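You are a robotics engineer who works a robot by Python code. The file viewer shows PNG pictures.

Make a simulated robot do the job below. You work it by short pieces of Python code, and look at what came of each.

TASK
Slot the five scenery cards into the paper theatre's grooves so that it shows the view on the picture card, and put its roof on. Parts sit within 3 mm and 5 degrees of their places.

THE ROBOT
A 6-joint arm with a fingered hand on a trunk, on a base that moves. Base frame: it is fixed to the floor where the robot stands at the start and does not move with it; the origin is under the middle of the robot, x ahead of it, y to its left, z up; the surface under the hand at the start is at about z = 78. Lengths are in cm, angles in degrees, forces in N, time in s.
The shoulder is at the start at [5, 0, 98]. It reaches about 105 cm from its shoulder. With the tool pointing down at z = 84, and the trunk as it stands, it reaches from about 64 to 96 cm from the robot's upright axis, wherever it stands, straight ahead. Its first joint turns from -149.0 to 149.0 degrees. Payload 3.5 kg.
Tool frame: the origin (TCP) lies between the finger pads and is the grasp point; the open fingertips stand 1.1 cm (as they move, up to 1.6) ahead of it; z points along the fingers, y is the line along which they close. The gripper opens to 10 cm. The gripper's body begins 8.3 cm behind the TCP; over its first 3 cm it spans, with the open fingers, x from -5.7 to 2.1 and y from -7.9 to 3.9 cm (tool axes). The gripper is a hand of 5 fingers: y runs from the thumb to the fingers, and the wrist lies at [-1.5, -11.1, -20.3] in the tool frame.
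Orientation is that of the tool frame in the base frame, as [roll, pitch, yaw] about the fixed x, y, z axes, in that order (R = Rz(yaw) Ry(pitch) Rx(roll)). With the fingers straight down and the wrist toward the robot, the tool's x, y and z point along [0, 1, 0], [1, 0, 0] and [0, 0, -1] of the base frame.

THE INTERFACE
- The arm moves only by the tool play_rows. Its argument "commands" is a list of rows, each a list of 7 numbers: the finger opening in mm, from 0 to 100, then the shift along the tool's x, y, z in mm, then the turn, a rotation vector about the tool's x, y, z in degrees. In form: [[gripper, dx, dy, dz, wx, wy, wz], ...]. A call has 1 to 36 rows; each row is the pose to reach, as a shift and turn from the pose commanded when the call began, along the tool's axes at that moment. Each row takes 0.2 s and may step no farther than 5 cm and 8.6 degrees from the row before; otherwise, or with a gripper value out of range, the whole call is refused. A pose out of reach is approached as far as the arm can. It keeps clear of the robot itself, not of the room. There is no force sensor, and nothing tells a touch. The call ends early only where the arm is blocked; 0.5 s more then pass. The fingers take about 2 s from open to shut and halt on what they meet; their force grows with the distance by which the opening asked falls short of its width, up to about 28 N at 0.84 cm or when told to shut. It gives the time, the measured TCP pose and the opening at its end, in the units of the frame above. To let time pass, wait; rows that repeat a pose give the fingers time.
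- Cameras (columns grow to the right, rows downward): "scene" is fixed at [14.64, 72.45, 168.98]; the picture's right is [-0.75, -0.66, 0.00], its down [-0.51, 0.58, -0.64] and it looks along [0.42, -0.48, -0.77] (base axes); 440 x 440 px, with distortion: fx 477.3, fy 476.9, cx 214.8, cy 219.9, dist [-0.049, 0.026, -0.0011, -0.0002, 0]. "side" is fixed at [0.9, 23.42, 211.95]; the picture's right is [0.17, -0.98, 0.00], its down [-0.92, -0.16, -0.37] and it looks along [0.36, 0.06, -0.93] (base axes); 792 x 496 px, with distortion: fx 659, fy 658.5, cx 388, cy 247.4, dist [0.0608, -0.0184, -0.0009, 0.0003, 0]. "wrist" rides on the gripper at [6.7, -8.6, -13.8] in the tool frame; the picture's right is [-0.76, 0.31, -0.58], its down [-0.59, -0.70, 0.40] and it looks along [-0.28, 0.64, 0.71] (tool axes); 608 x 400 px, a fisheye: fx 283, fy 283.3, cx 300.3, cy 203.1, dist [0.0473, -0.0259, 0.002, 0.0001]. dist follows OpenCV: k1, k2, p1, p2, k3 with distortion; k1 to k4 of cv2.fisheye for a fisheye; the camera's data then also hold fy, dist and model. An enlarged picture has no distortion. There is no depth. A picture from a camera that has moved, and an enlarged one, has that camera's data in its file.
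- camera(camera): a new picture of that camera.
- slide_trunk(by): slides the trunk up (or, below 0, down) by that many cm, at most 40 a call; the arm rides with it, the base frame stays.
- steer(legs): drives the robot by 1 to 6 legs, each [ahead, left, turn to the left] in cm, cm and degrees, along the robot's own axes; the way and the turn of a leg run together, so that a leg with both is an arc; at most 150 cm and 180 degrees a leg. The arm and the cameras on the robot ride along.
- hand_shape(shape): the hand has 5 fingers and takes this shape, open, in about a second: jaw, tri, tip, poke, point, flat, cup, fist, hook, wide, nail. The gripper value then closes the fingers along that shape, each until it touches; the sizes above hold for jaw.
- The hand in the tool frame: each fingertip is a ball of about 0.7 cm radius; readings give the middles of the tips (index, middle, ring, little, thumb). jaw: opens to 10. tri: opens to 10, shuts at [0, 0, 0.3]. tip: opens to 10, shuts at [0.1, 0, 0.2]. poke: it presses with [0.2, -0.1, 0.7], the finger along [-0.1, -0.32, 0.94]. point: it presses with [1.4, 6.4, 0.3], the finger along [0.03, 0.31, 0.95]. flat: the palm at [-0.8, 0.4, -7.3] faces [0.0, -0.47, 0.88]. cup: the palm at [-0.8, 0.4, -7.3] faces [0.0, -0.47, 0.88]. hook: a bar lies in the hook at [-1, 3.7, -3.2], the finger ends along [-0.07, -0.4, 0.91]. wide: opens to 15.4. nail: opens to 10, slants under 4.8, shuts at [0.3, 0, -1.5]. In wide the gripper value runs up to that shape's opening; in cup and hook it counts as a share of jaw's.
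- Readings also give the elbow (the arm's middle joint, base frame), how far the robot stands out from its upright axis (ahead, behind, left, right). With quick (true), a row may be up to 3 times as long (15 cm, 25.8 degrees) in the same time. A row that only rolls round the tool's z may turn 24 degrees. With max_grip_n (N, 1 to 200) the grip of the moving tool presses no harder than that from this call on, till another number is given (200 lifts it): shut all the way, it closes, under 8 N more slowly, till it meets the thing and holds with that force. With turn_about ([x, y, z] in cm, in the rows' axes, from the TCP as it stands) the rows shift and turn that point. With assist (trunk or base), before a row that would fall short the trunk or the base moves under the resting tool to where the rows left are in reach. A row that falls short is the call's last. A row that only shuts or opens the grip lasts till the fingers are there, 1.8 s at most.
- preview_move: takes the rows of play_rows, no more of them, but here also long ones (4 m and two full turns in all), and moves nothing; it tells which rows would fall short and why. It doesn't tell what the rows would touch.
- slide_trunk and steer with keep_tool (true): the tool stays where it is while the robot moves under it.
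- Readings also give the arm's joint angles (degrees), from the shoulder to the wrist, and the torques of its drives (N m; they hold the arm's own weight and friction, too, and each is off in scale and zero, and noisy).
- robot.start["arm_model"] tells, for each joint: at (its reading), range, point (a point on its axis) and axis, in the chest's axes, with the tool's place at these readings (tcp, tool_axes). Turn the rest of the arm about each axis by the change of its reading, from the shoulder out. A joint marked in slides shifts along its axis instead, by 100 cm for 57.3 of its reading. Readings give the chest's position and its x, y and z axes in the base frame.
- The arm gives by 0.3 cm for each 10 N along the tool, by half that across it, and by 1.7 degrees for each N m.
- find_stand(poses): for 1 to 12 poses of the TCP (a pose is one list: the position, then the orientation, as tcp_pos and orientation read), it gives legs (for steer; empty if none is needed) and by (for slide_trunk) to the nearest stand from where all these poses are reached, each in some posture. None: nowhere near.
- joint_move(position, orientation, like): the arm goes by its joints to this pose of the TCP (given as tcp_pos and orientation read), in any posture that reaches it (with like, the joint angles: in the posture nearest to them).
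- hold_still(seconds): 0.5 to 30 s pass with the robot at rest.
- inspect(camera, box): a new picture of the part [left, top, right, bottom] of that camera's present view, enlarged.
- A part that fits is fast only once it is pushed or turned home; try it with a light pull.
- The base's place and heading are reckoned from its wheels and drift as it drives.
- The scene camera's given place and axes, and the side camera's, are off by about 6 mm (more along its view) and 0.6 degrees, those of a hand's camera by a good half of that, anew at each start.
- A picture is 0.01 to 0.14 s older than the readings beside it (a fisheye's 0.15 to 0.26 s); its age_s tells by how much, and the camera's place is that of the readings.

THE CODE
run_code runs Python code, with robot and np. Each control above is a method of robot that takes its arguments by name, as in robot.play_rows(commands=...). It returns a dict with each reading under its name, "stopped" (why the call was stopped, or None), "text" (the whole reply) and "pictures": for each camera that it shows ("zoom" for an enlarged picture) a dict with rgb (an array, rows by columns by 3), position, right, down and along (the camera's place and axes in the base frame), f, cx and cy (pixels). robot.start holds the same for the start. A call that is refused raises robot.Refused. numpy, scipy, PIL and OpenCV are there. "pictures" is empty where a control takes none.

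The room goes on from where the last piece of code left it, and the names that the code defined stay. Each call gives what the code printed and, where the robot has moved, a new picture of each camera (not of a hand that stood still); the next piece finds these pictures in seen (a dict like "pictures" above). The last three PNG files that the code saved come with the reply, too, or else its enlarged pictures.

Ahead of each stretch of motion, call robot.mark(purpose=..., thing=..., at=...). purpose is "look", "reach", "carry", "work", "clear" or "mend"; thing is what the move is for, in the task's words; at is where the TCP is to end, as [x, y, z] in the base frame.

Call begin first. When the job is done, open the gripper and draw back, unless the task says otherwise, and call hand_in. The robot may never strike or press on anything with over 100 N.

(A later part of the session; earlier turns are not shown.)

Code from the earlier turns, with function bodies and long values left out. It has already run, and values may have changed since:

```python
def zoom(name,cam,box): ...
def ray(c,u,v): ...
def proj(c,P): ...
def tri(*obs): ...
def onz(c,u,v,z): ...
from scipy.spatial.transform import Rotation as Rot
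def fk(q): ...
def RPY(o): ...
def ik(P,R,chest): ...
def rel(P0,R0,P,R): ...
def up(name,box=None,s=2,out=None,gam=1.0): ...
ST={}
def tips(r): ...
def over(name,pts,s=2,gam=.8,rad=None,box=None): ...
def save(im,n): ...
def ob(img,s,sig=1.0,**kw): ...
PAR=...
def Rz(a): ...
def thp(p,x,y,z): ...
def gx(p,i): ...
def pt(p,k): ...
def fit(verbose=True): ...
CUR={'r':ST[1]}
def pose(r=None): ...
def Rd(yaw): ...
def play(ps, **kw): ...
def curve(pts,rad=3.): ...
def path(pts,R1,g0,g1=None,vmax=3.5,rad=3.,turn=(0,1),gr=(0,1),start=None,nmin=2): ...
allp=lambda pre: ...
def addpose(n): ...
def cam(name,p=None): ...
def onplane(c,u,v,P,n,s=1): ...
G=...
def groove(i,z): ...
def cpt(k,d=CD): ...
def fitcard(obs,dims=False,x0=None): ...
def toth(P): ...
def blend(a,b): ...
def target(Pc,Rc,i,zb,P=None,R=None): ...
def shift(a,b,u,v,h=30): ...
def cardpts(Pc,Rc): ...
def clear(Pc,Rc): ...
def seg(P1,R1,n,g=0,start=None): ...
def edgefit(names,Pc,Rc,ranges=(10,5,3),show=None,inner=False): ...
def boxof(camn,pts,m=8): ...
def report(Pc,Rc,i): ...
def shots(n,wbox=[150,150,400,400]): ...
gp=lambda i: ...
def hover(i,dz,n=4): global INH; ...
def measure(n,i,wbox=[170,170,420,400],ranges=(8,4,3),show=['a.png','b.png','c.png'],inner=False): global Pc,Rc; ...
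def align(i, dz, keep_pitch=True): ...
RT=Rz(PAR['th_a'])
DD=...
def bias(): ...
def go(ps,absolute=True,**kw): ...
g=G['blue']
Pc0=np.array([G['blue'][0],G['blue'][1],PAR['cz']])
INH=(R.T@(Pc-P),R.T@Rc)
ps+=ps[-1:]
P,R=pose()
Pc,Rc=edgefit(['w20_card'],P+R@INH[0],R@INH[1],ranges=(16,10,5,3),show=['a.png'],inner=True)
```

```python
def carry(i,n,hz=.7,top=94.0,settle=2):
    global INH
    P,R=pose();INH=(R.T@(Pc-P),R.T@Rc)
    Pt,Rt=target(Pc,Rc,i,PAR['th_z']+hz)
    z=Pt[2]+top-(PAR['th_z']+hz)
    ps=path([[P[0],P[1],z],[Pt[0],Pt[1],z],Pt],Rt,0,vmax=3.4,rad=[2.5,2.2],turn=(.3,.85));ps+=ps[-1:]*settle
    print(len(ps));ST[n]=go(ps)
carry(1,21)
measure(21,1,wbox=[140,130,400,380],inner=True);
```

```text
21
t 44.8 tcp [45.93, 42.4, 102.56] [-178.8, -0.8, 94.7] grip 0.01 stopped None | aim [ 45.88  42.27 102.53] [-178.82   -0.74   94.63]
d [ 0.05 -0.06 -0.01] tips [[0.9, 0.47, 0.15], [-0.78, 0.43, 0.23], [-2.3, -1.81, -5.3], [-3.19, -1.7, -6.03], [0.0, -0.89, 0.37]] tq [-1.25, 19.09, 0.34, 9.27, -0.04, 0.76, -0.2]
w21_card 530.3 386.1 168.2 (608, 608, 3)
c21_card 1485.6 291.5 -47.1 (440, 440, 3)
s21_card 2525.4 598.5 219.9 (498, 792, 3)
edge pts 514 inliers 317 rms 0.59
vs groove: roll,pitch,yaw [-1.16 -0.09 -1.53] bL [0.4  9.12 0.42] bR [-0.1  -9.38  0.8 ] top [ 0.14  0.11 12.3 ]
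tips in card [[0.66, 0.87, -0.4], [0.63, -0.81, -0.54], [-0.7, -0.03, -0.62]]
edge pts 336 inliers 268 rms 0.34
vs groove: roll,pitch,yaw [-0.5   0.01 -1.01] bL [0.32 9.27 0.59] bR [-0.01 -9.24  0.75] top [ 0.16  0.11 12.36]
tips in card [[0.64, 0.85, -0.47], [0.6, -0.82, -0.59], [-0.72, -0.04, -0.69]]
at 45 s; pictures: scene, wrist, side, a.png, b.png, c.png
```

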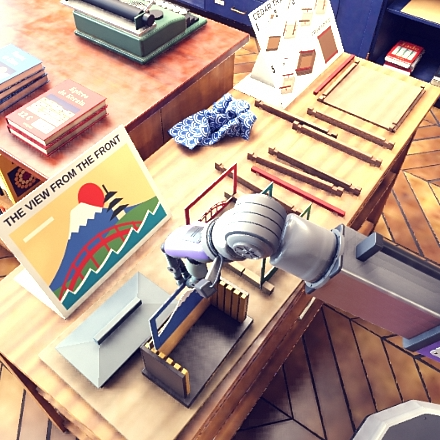

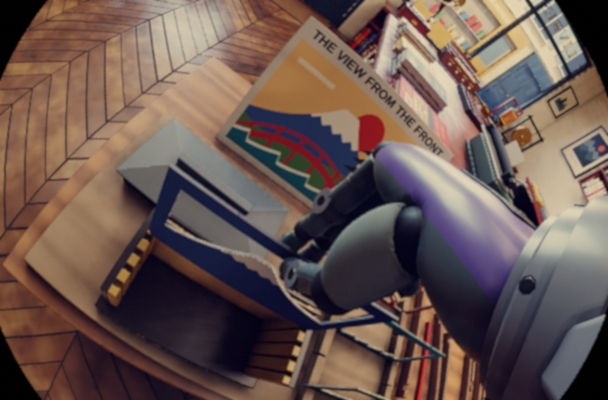

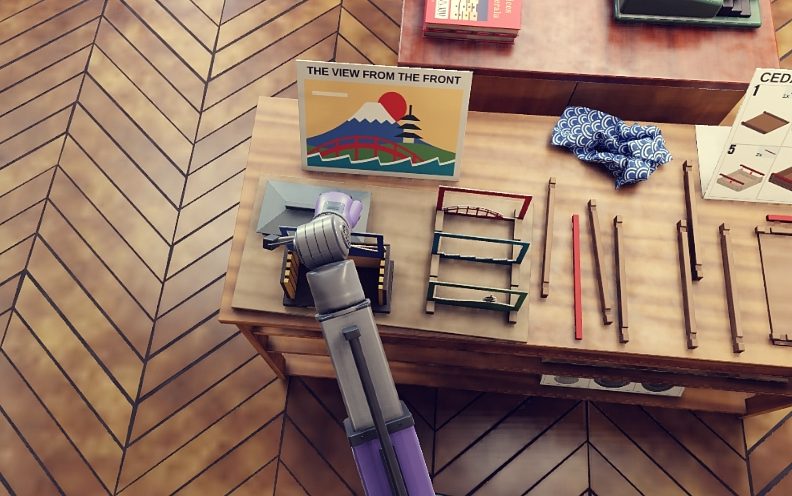

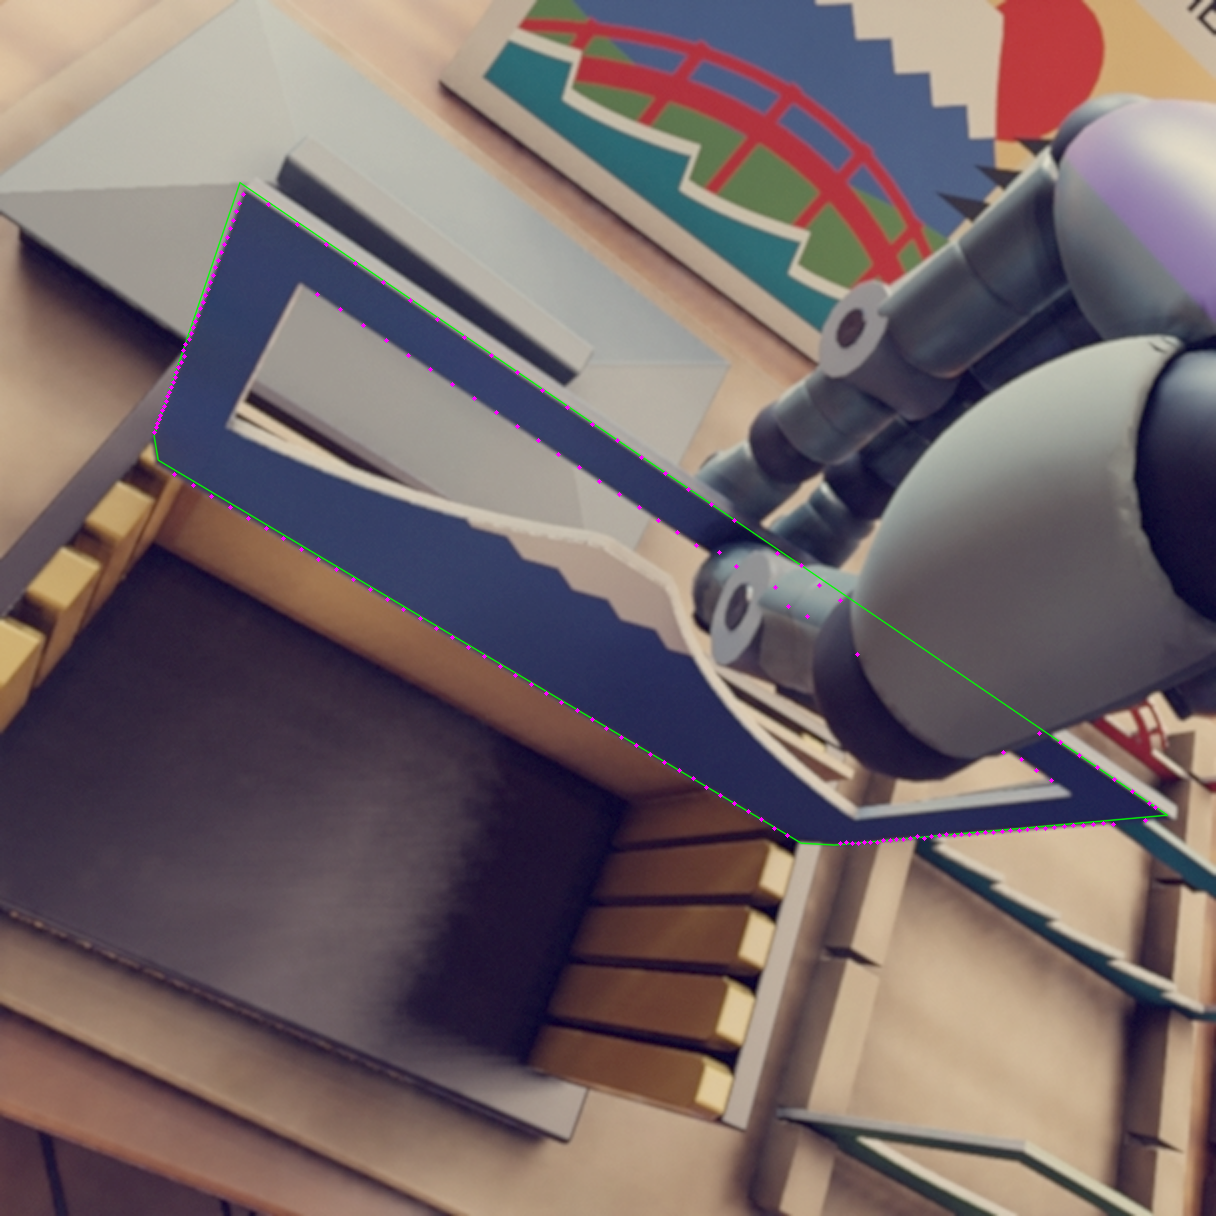

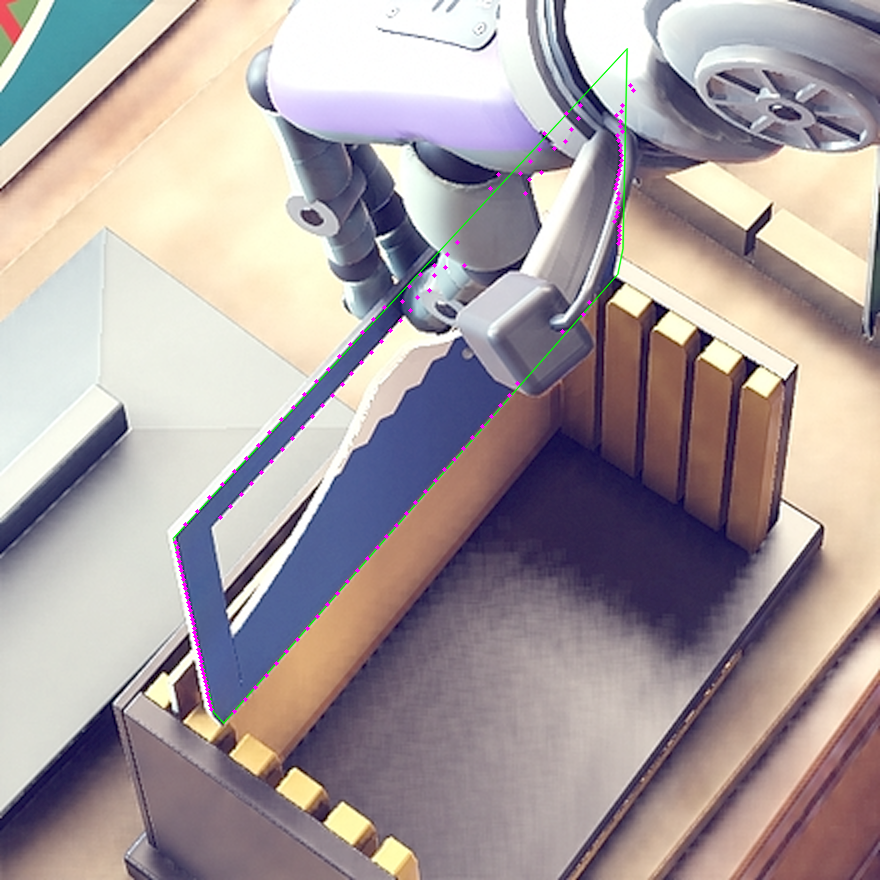

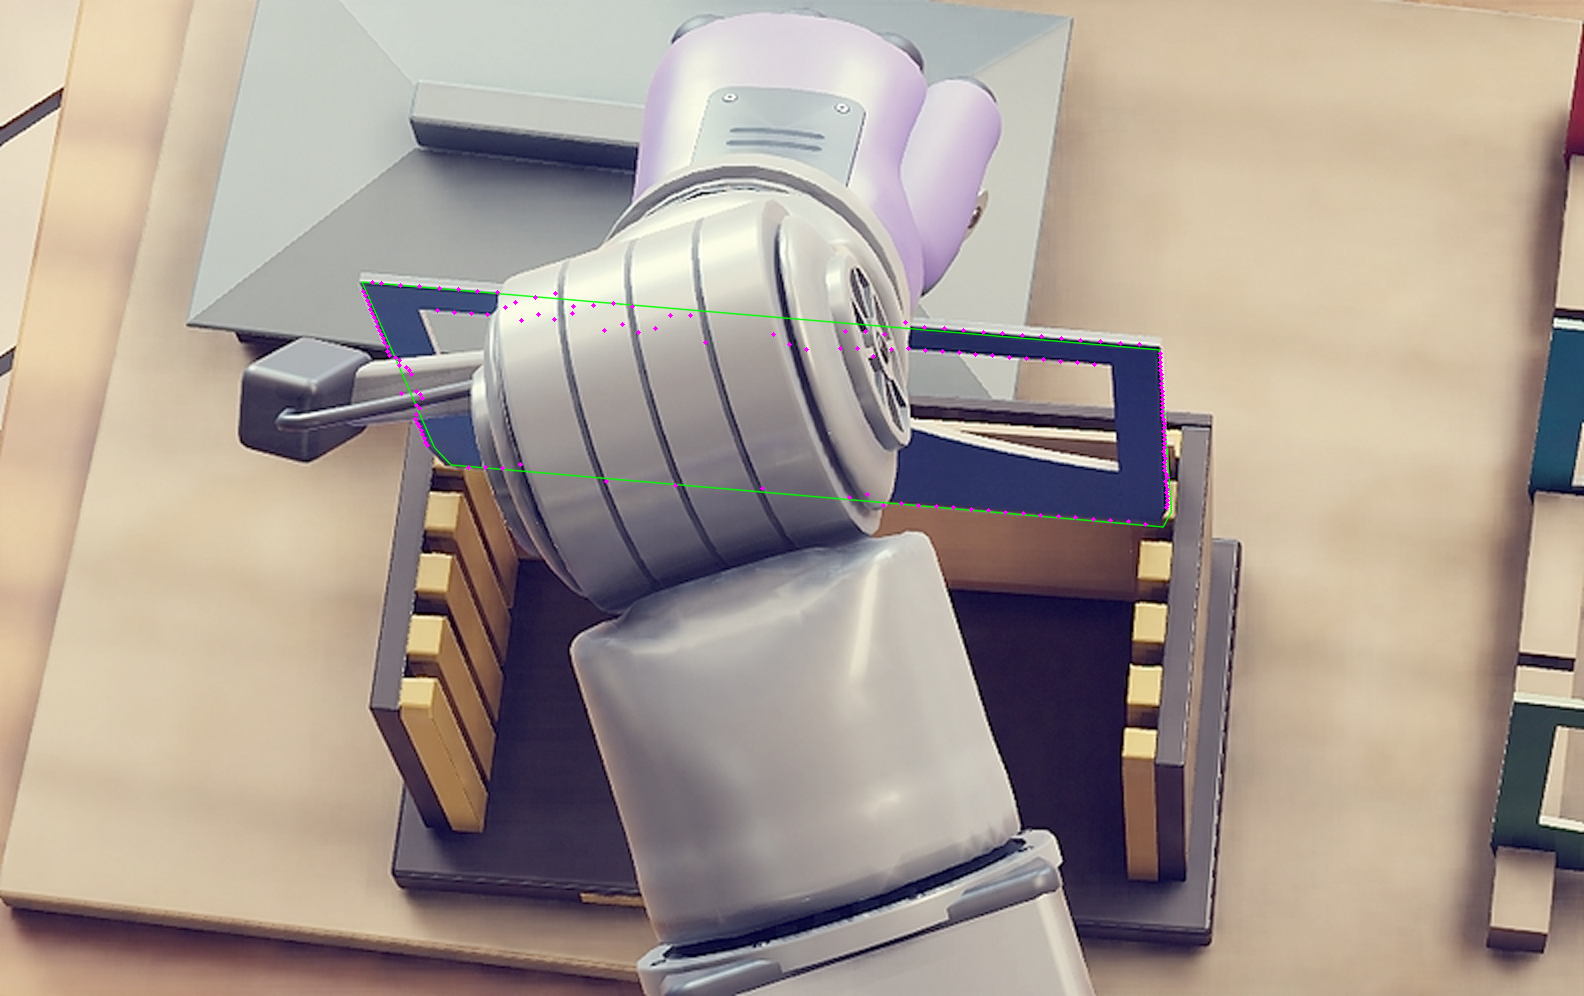

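```python
P,R=pose()
pw,rw=edgefit(['w21_card'],Pc,Rc,ranges=(4,3),inner=True);report(pw,rw,1)
print('in-hand change',Rot.from_matrix(INH[1].T@R.T@rw).as_rotvec(degrees=True),R.T@(pw-P)-INH[0])
Pc,Rc=edgefit(['c21_card','s21_card'],Pc,Rc,ranges=(3,3),inner=True);report(Pc,Rc,1)
INH=(R.T@(Pc-P),R.T@Rc)
Pt,Rt=align(1,.35);ps=seg(Pt,Rt,2);ps+=ps[-1:]
ST[22]=go(ps,absolute=False)
def meas2(n,i,show=['b.png','c.png']):
    global Pc,Rc
    ns=shots(n,[140,130,400,380]);P,R=pose()
    pw,rw=edgefit(ns[:1],P+R@INH[0],R@INH[1],ranges=(10,5,3),inner=True,show=['a.png'] if show else None);print('wrist',end=' ');report(pw,rw,i)
    Pc,Rc=edgefit(ns[1:],pw,rw,ranges=(8,4,3),inner=True,show=show);print('fixed',end=' ');report(Pc,Rc,i)
meas2(22,1)
```

```text
edge pts 178 inliers 164 rms 0.27
vs groove: roll,pitch,yaw [-0.55 -0.04 -1.05] bL [0.25 9.11 0.61] bR [-0.09 -9.4   0.78] top [ 0.08 -0.03 12.39]
tips in card [[0.72, 1.0, -0.5], [0.68, -0.68, -0.62], [-0.64, 0.11, -0.71]]
in-hand change [-0.61 -0.05 -1.12] [-0.12  0.02  0.03]
edge pts 332 inliers 253 rms 0.32
vs groove: roll,pitch,yaw [-0.46  0.02 -0.97] bL [0.32 9.27 0.57] bR [ 0.01 -9.24  0.72] top [ 0.17  0.11 12.35]
tips in card [[0.63, 0.86, -0.46], [0.59, -0.82, -0.57], [-0.73, -0.04, -0.67]]
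t 45.6 tcp [45.63, 42.28, 102.22] [-178.6, -1.0, 95.6] grip 0.01 stopped None | aim [ 45.78  42.28 102.26] [-178.8    -1.26   95.67]
d [ 0.2  -0.07  0.03] tips [[0.9, 0.47, 0.15], [-0.78, 0.43, 0.23], [-2.3, -1.81, -5.3], [-3.19, -1.7, -6.03], [0.0, -0.89, 0.37]] tq [-0.9, 18.28, 0.45, 8.77, 0.02, 0.86, -0.25]
w22_card 530.3 386.1 168.2 (608, 608, 3)
c22_card 1485.6 291.5 -47.1 (440, 440, 3)
s22_card 2525.4 598.5 219.9 (498, 792, 3)
edge pts 177 inliers 161 rms 0.3
wrist vs groove: roll,pitch,yaw [-0.3   0.52 -0.18] bL [-0.08  9.03  0.43] bR [-0.14 -9.48  0.53] top [-0.   -0.17 12.17]
tips in card [[0.5, 1.04, -0.62], [0.46, -0.63, -0.74], [-0.87, 0.15, -0.84]]
edge pts 337 inliers 234 rms 0.29
fixed vs groove: roll,pitch,yaw [-0.25  0.52 -0.12] bL [-0.11  9.09  0.33] bR [-0.15 -9.42  0.41] top [-0.02 -0.11 12.07]
tips in card [[0.52, 0.99, -0.51], [0.47, -0.69, -0.63], [-0.85, 0.09, -0.73]]
at 46 s; pictures: scene, wrist, side, a.png, b.png, c.png
```

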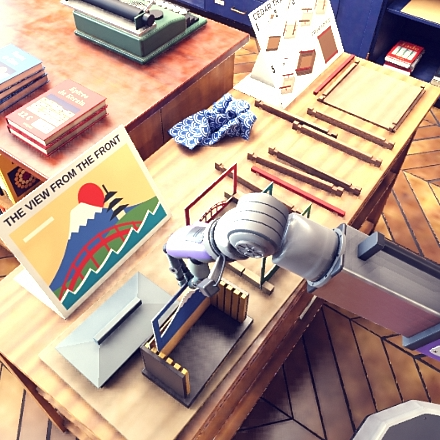

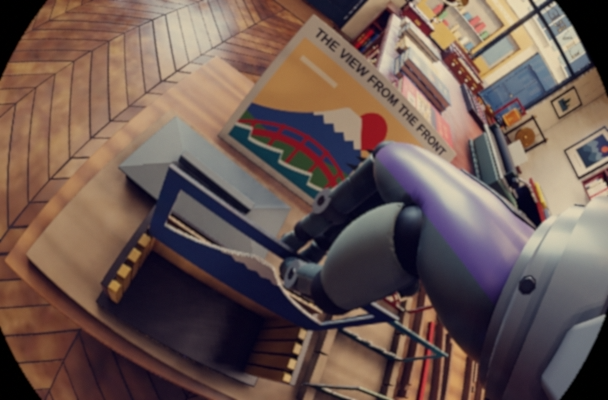

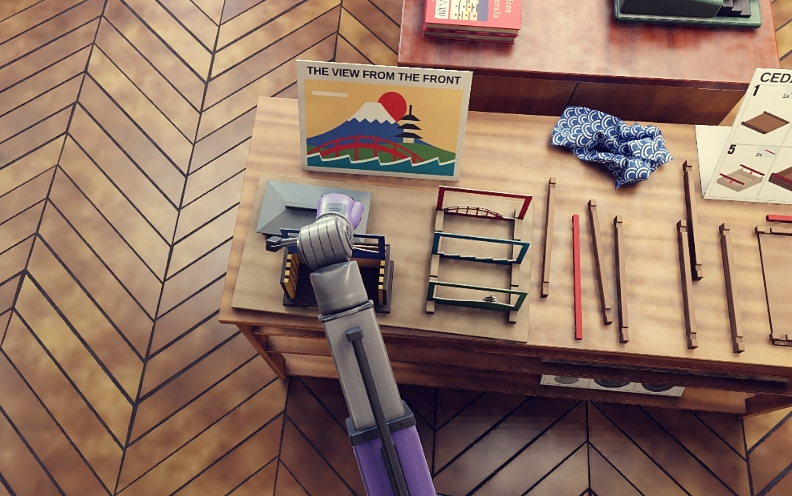

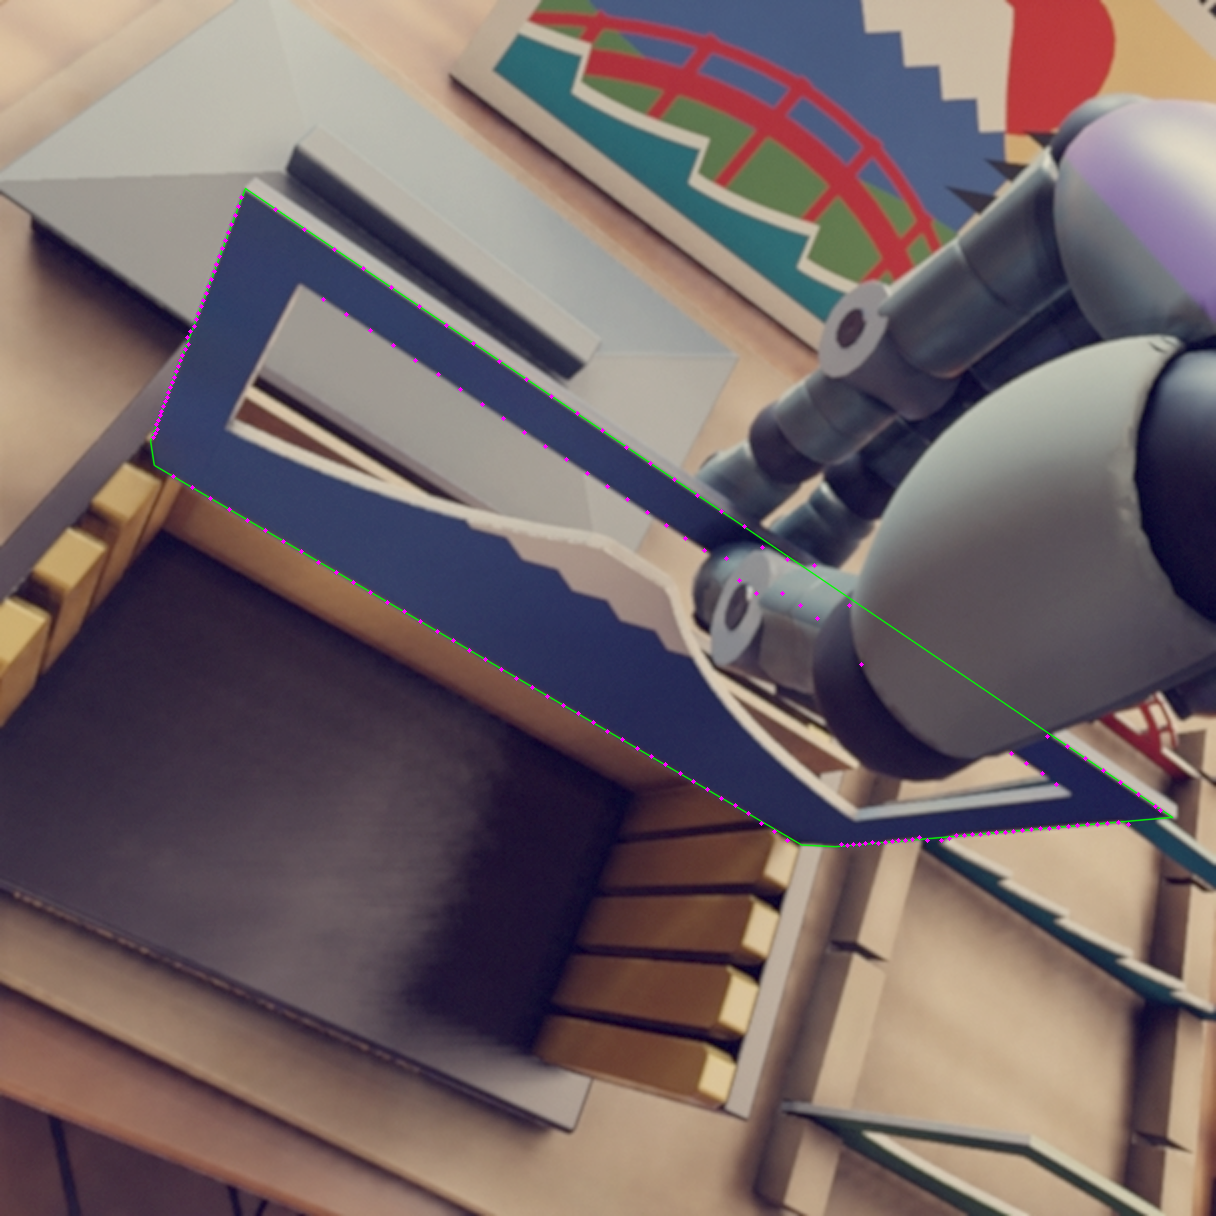

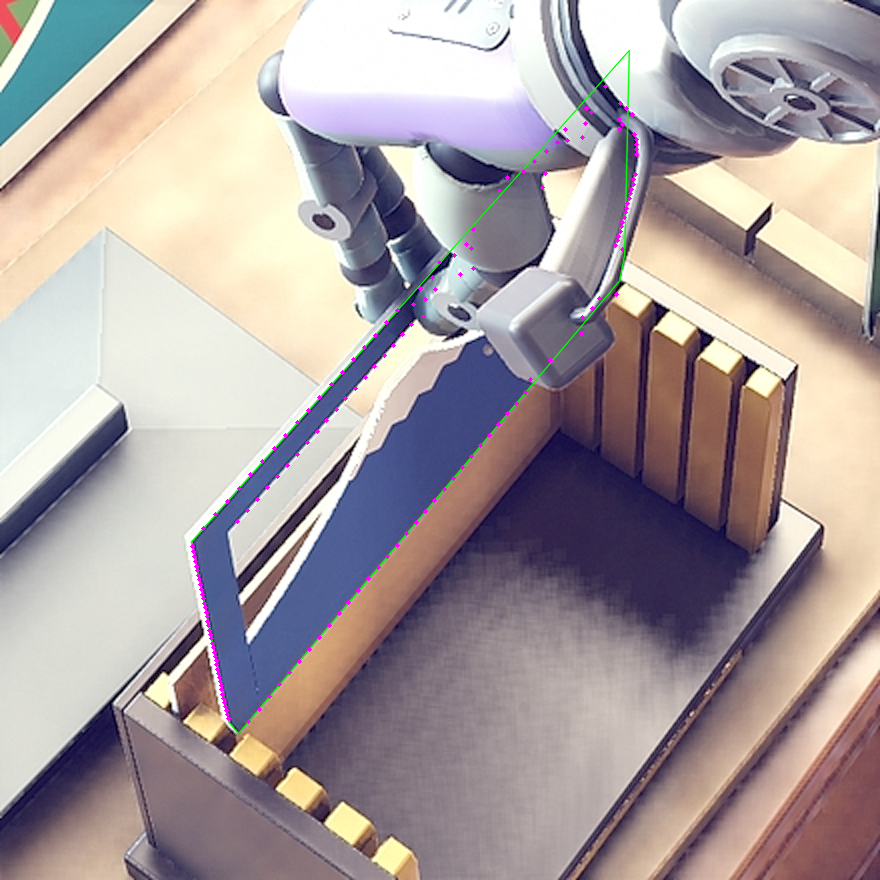

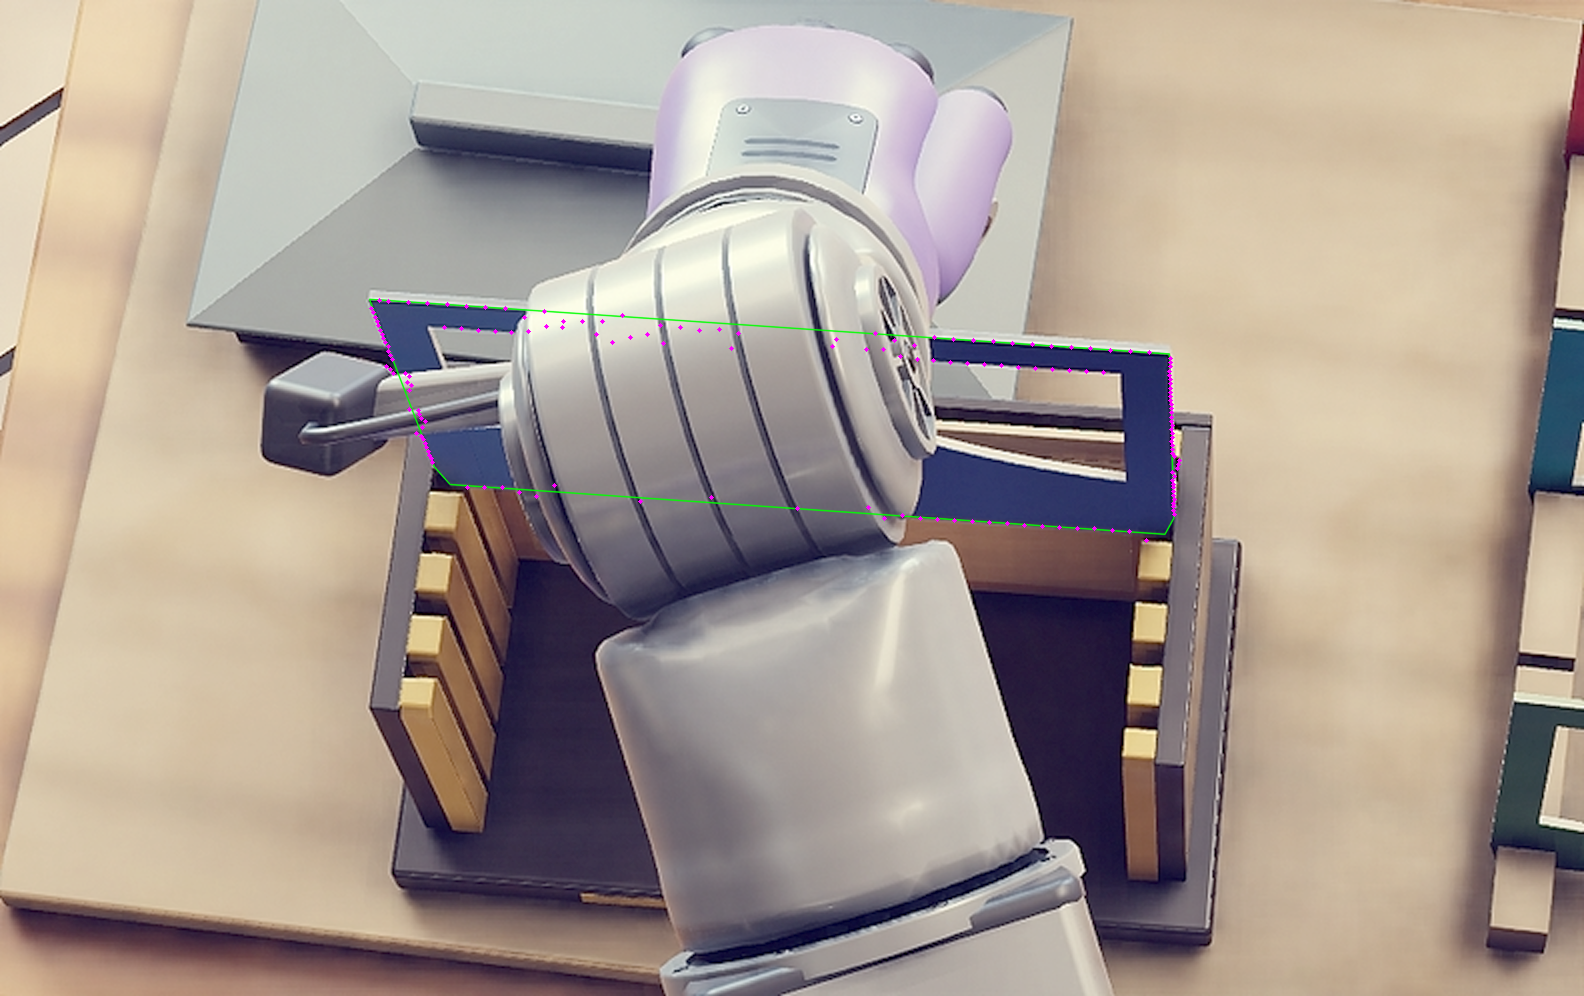

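```python
P,R=pose();INH=(R.T@(Pc-P),R.T@Rc)
d=RT@[.07,.1,0]
ps=[(0,P+d-[0,0,z],R) for z in(.1,.45,.9,1.35,1.65,1.7)]
ST[23]=go(ps,absolute=False)
meas2(23,1,show=None);up('s23_card',[150,130,640,350],3,'a.png',.8);
```

```text
t 47.0 tcp [45.74, 42.31, 100.57] [-178.6, -1.2, 95.6] grip 0.01 stopped None | aim [ 45.69  42.39 100.52] [-178.6   -1.    95.6]
d [ 0.15  0.01 -0.02] tips [[0.9, 0.47, 0.15], [-0.78, 0.43, 0.23], [-2.3, -1.81, -5.3], [-3.19, -1.7, -6.03], [0.0, -0.89, 0.37]] tq [-0.73, 19.46, 0.17, 8.38, -0.05, 0.83, -0.17]
w23_card 530.3 386.1 168.2 (608, 608, 3)
c23_card 1485.6 291.5 -47.1 (440, 440, 3)
s23_card 2525.4 598.5 219.9 (498, 792, 3)
edge pts 179 inliers 161 rms 0.26
wrist vs groove: roll,pitch,yaw [-0.26  0.31  0.07] bL [-0.07  9.17 -1.37] bR [-0.05 -9.34 -1.29] top [ 0.   -0.03 10.37]
tips in card [[0.6, 0.92, -0.46], [0.55, -0.75, -0.59], [-0.76, 0.04, -0.68]]
edge pts 330 inliers 228 rms 0.35
fixed vs groove: roll,pitch,yaw [-0.14  0.32 -0.13] bL [-0.03  9.17 -1.36] bR [-0.07 -9.34 -1.31] top [ 0.02 -0.06 10.36]
tips in card [[0.59, 0.95, -0.46], [0.54, -0.73, -0.58], [-0.78, 0.06, -0.67]]
at 47 s; pictures: scene, wrist, side, a.png
```

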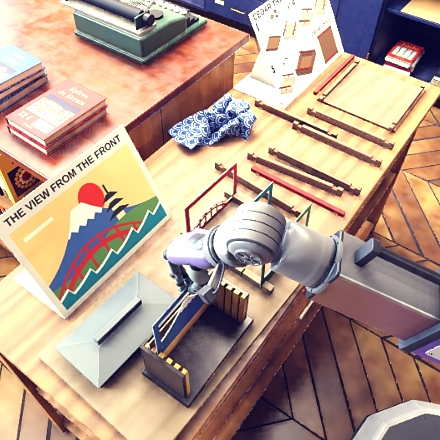

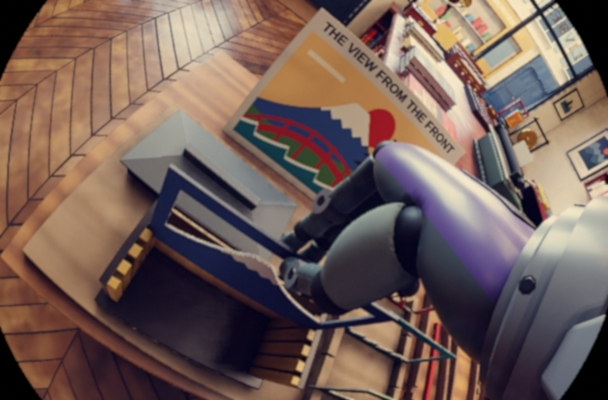

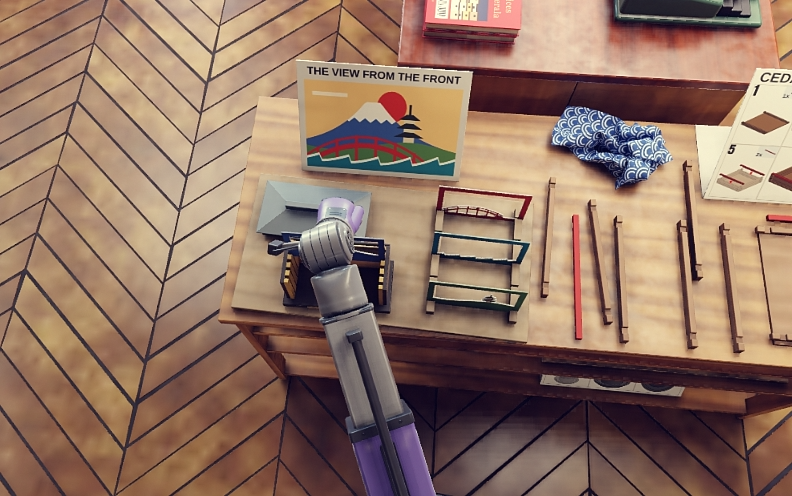

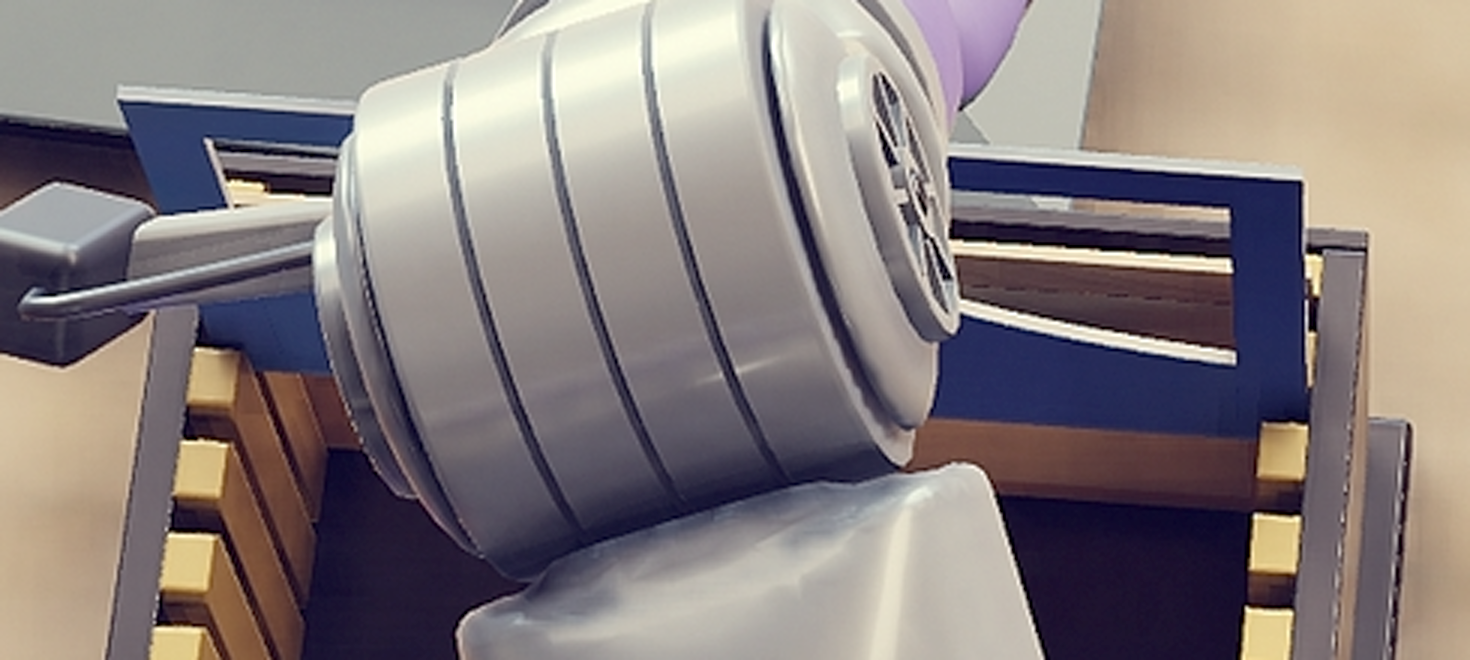

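```python
def slide(i,n,name,gap=1.35):
    P,R=pose()
    P1,R1=target(Pc,Rc,i,PAR['th_z0']+gap);P1=P1+RT@[-.03,0,0]
    robot.mark(purpose='carry',thing=name,at=list(P1))
    ST[n]=go(seg(P1,R1,7),absolute=False)
    return P1,R1
def release(n,name):
    P,R=pose();ex=RT[:,0]
    robot.mark(purpose='clear',thing=name,at=list(P+[0,0,2]))
    return [(8,P,R),(9,P+[0,0,.5],R),(14,P+[0,0,1.8],R)]
slide(1,24,'mountain scenery card')
meas2(24,1,show=None)
```

```text
t 48.8 tcp [45.82, 42.33, 93.28] [-178.8, -1.4, 95.5] grip 0.01 stopped None | aim [45.69 42.36 93.24] [-178.92   -1.34   95.73]
d [ 0.01  0.04 -0.06] tips [[0.9, 0.47, 0.15], [-0.78, 0.43, 0.23], [-2.3, -1.81, -5.3], [-3.19, -1.7, -6.03], [0.0, -0.89, 0.37]] tq [-1.06, 18.54, 0.47, 5.61, -0.05, 0.87, -0.25]
w24_card 530.3 386.1 168.2 (608, 608, 3)
c24_card 1485.6 291.5 -47.1 (440, 440, 3)
s24_card 2525.4 598.5 219.9 (498, 792, 3)
edge pts 151 inliers 112 rms 0.57
wrist vs groove: roll,pitch,yaw [-1.57  0.2  -0.73] bL [ 0.18  9.   -9.06] bR [-0.05 -9.5  -8.55] top [0.11 0.07 2.89]
tips in card [[0.57, 0.85, -0.25], [0.54, -0.83, -0.42], [-0.79, -0.05, -0.49]]
edge pts 277 inliers 165 rms 0.53
fixed vs groove: roll,pitch,yaw [-2.52 -0.21 -1.05] bL [-0.    8.8  -8.61] bR [-0.35 -9.69 -7.8 ] top [-0.21  0.07  3.48]
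tips in card [[0.88, 0.89, -0.84], [0.86, -0.78, -1.03], [-0.48, -0.02, -1.09]]
at 49 s; pictures: scene, wrist, side, 169_zoom.png, 170_zoom.png, 171_zoom.png
```

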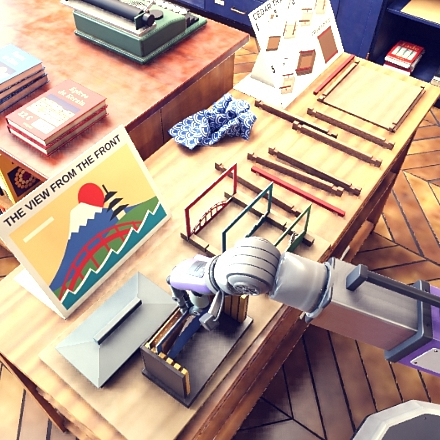

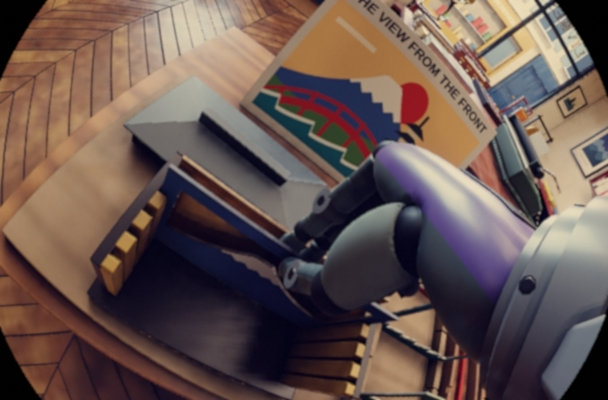

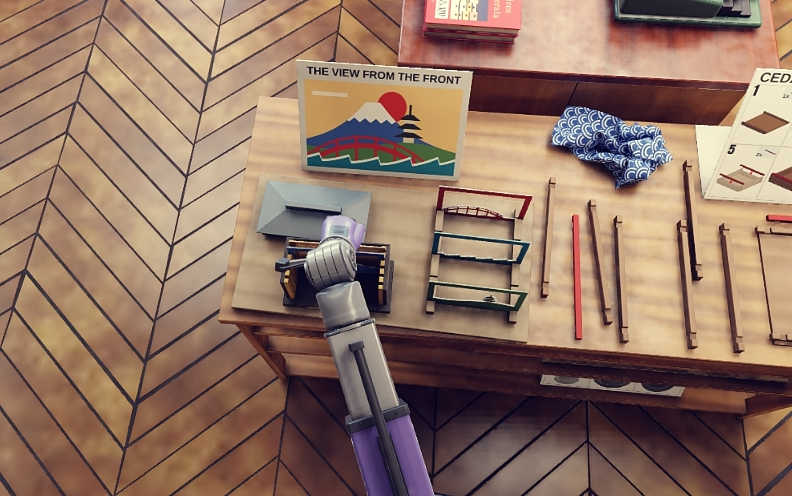

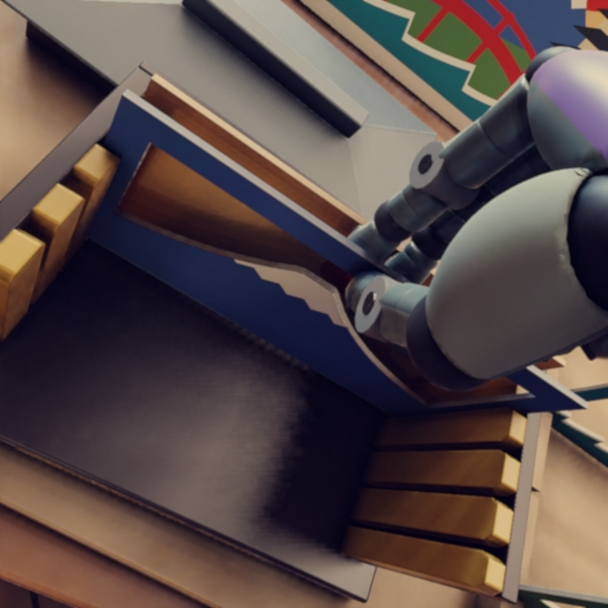

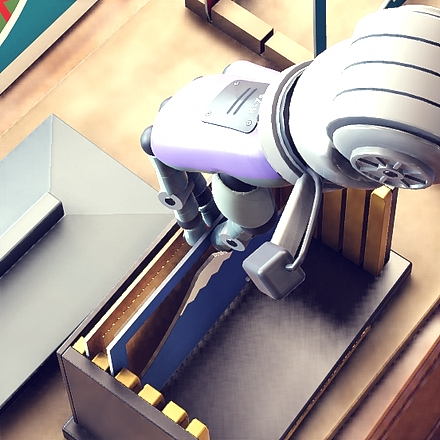

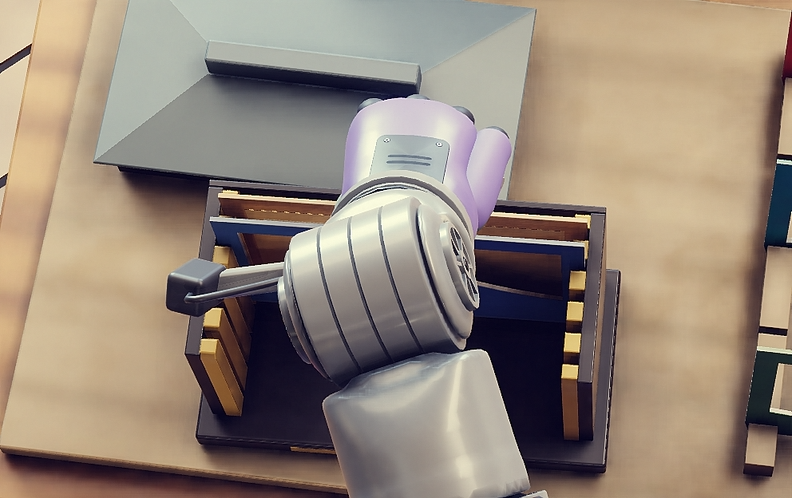

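```python
for k in G: G[k]=G[k]+[.15,0,-.05]
def release_and_reach(n,name,nxt,nname):
    P,R=pose()
    robot.mark(purpose='clear',thing=name,at=list(P+[0,0,2]))
    ST[n]=go([(8,P,R),(8,P,R),(10,P+[0,0,.6],R),(14,P+[0,0,1.8],R)],absolute=False)
    g=G[nxt];robot.mark(purpose='reach',thing=nname,at=list(g))
    P,R=pose()
    ps=path([P+[0,0,2.2],[g[0],g[1],P[2]+2.2],g],Rd(3.1),14,24,vmax=3.8,rad=[2.2,3.2],turn=(.1,.7),gr=(.05,.4))
    ps+=[(24,g,Rd(3.1))]
    ST[n+1]=go(ps)
release_and_reach(25,'mountain scenery card','green','pagoda scenery card')
zoom('s26_th','side',[270,222,402,305]);zoom('w26_card','wrist',[140,130,400,380])
Pc,Rc=edgefit(['w26_card'],np.array([PAR['green_x'],PAR['green_y'],PAR['cz']]),Rz(3.1)@Rot.from_euler('y',2.3,degrees=True).as_matrix(),inner=True)
print(Pc,Rot.from_matrix(Rc).as_euler('xyz',degrees=True),((tips(CUR['r'])-Pc)@Rc)[[0,1,4]])
```

```text
t 51.0 tcp [45.62, 42.35, 95.22] [-178.8, -1.4, 95.5] grip 1.29 stopped None | aim [45.82 42.33 95.08] [-178.8   -1.4   95.5]
d [ 0.21  0.02 -0.2 ] tips [[0.88, 1.4, 0.39], [-0.9, 1.44, 0.37], [-2.42, -1.67, -4.13], [-3.26, -1.64, -4.92], [0.07, -1.47, 0.32]] tq [-1.6, 18.16, 0.47, 6.09, -0.19, 0.71, -0.15]
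t 54.1 tcp [43.84, 13.95, 90.68] [-179.9, 0.0, 93.5] grip 2.2 stopped None | aim [43.57 13.84 90.9 ] [180.    0.   93.1]
d [-0.05 -0.09  0.02] tips [[0.99, 1.91, 0.36], [-0.79, 1.87, 0.46], [-2.4, -1.61, -4.13], [-3.38, -1.51, -4.88], [0.03, -1.97, 0.27]] tq [-1.03, 16.02, 0.72, 5.39, 0.21, 0.91, -0.16]
s26_th 3952.2 707.1 152.4 (498, 792, 3)
w26_card 530.3 386.1 168.2 (608, 608, 3)
edge pts 173 inliers 164 rms 0.26
[44.06 13.75 90.98] [-0.08  2.97  2.98] [[ 1.72  1.22 -0.57]
 [ 1.7  -0.56 -0.67]
 [-2.15  0.22 -0.68]]
at 54 s; pictures: scene, wrist, side, 175_zoom.png, 176_zoom.png
```

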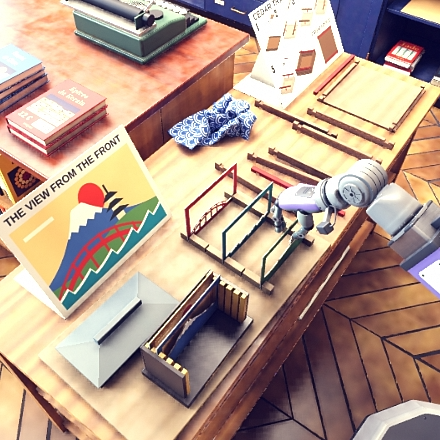

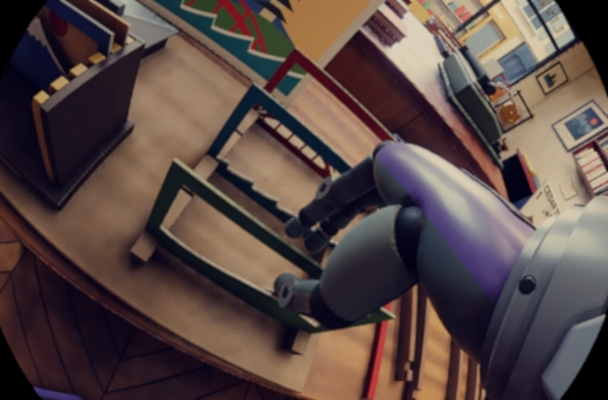

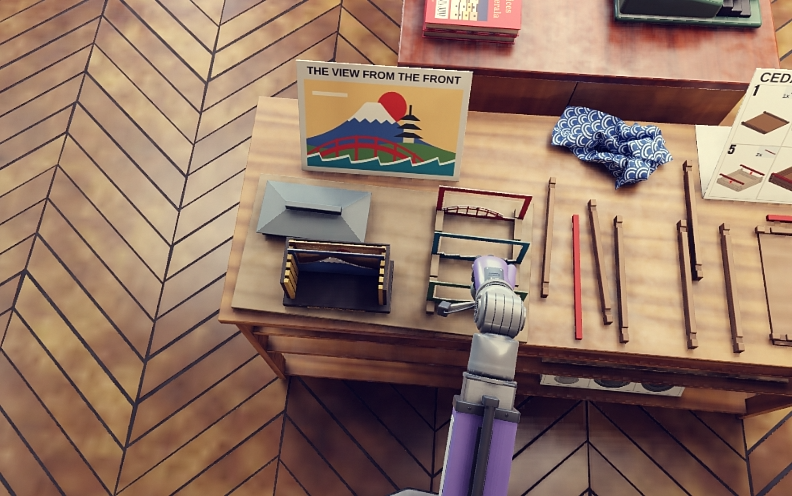

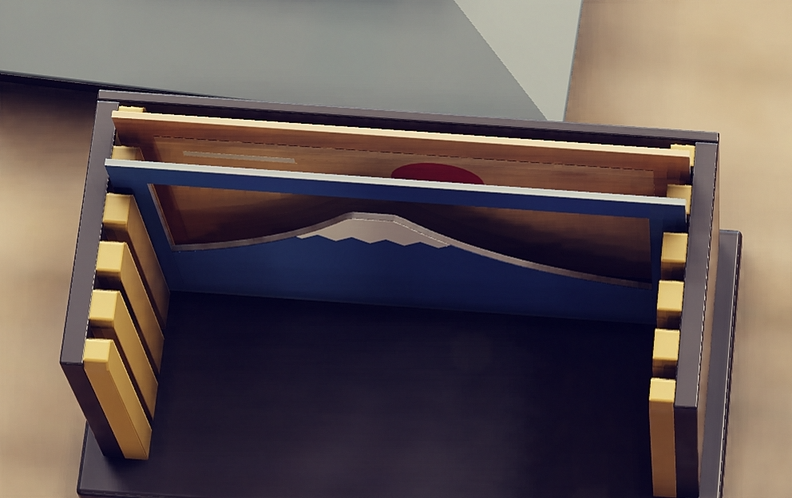

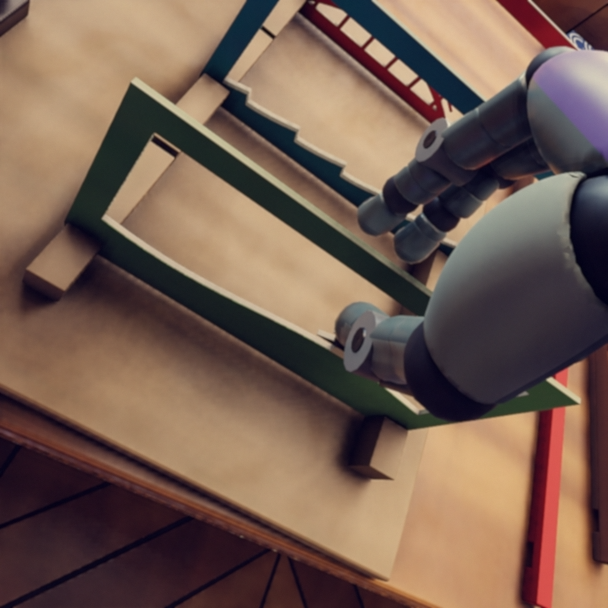

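```python
def pinch(n,k,d=(0,0,0)):
    global Pc,Rc
    P,R=pose();P=P+d
    ST[n]=go([(0,P,R)]*4,absolute=False,max_grip_n=5)
    zoom(f'w{n}_g','wrist',[230,190,370,320]);zoom(f'w{n}_card','wrist',[140,130,400,380])
    P,R=pose()
    Pc,Rc=edgefit([f'w{n}_card'],np.array([P[0]-.2,G[k][1],PAR['cz']]),Rz(3.1),show=['a.png'],inner=True)
    print(Pc,Rot.from_matrix(Rc).as_euler('xyz',degrees=True),((tips(CUR['r'])-Pc)@Rc)[[0,1,4]])
pinch(27,'green')
```

```text
t 56.2 tcp [43.84, 13.97, 90.71] [-179.9, 0.0, 93.7] grip 0.23 stopped None | aim [43.84 13.95 90.68] [-179.9   -0.    93.5]
d [-0.05 -0.11 -0.01] tips [[0.76, 0.59, 0.12], [-0.8, 0.57, 0.52], [-2.36, -1.91, -5.07], [-3.11, -1.79, -5.92], [0.04, -0.79, 0.28]] tq [-0.58, 15.35, 0.21, 4.96, 0.24, 0.85, -0.13]
w27_g 1144.7 305.1 77.4 (608, 608, 3)
w27_card 530.3 386.1 168.2 (608, 608, 3)
edge pts 175 inliers 161 rms 0.24
[43.84 13.78 91.18] [-0.06  1.93  2.75] [[ 0.6   0.96 -0.57]
 [ 0.62 -0.6  -0.98]
 [-0.76  0.22 -0.78]]
at 56 s; pictures: scene, wrist, side, a.png
```

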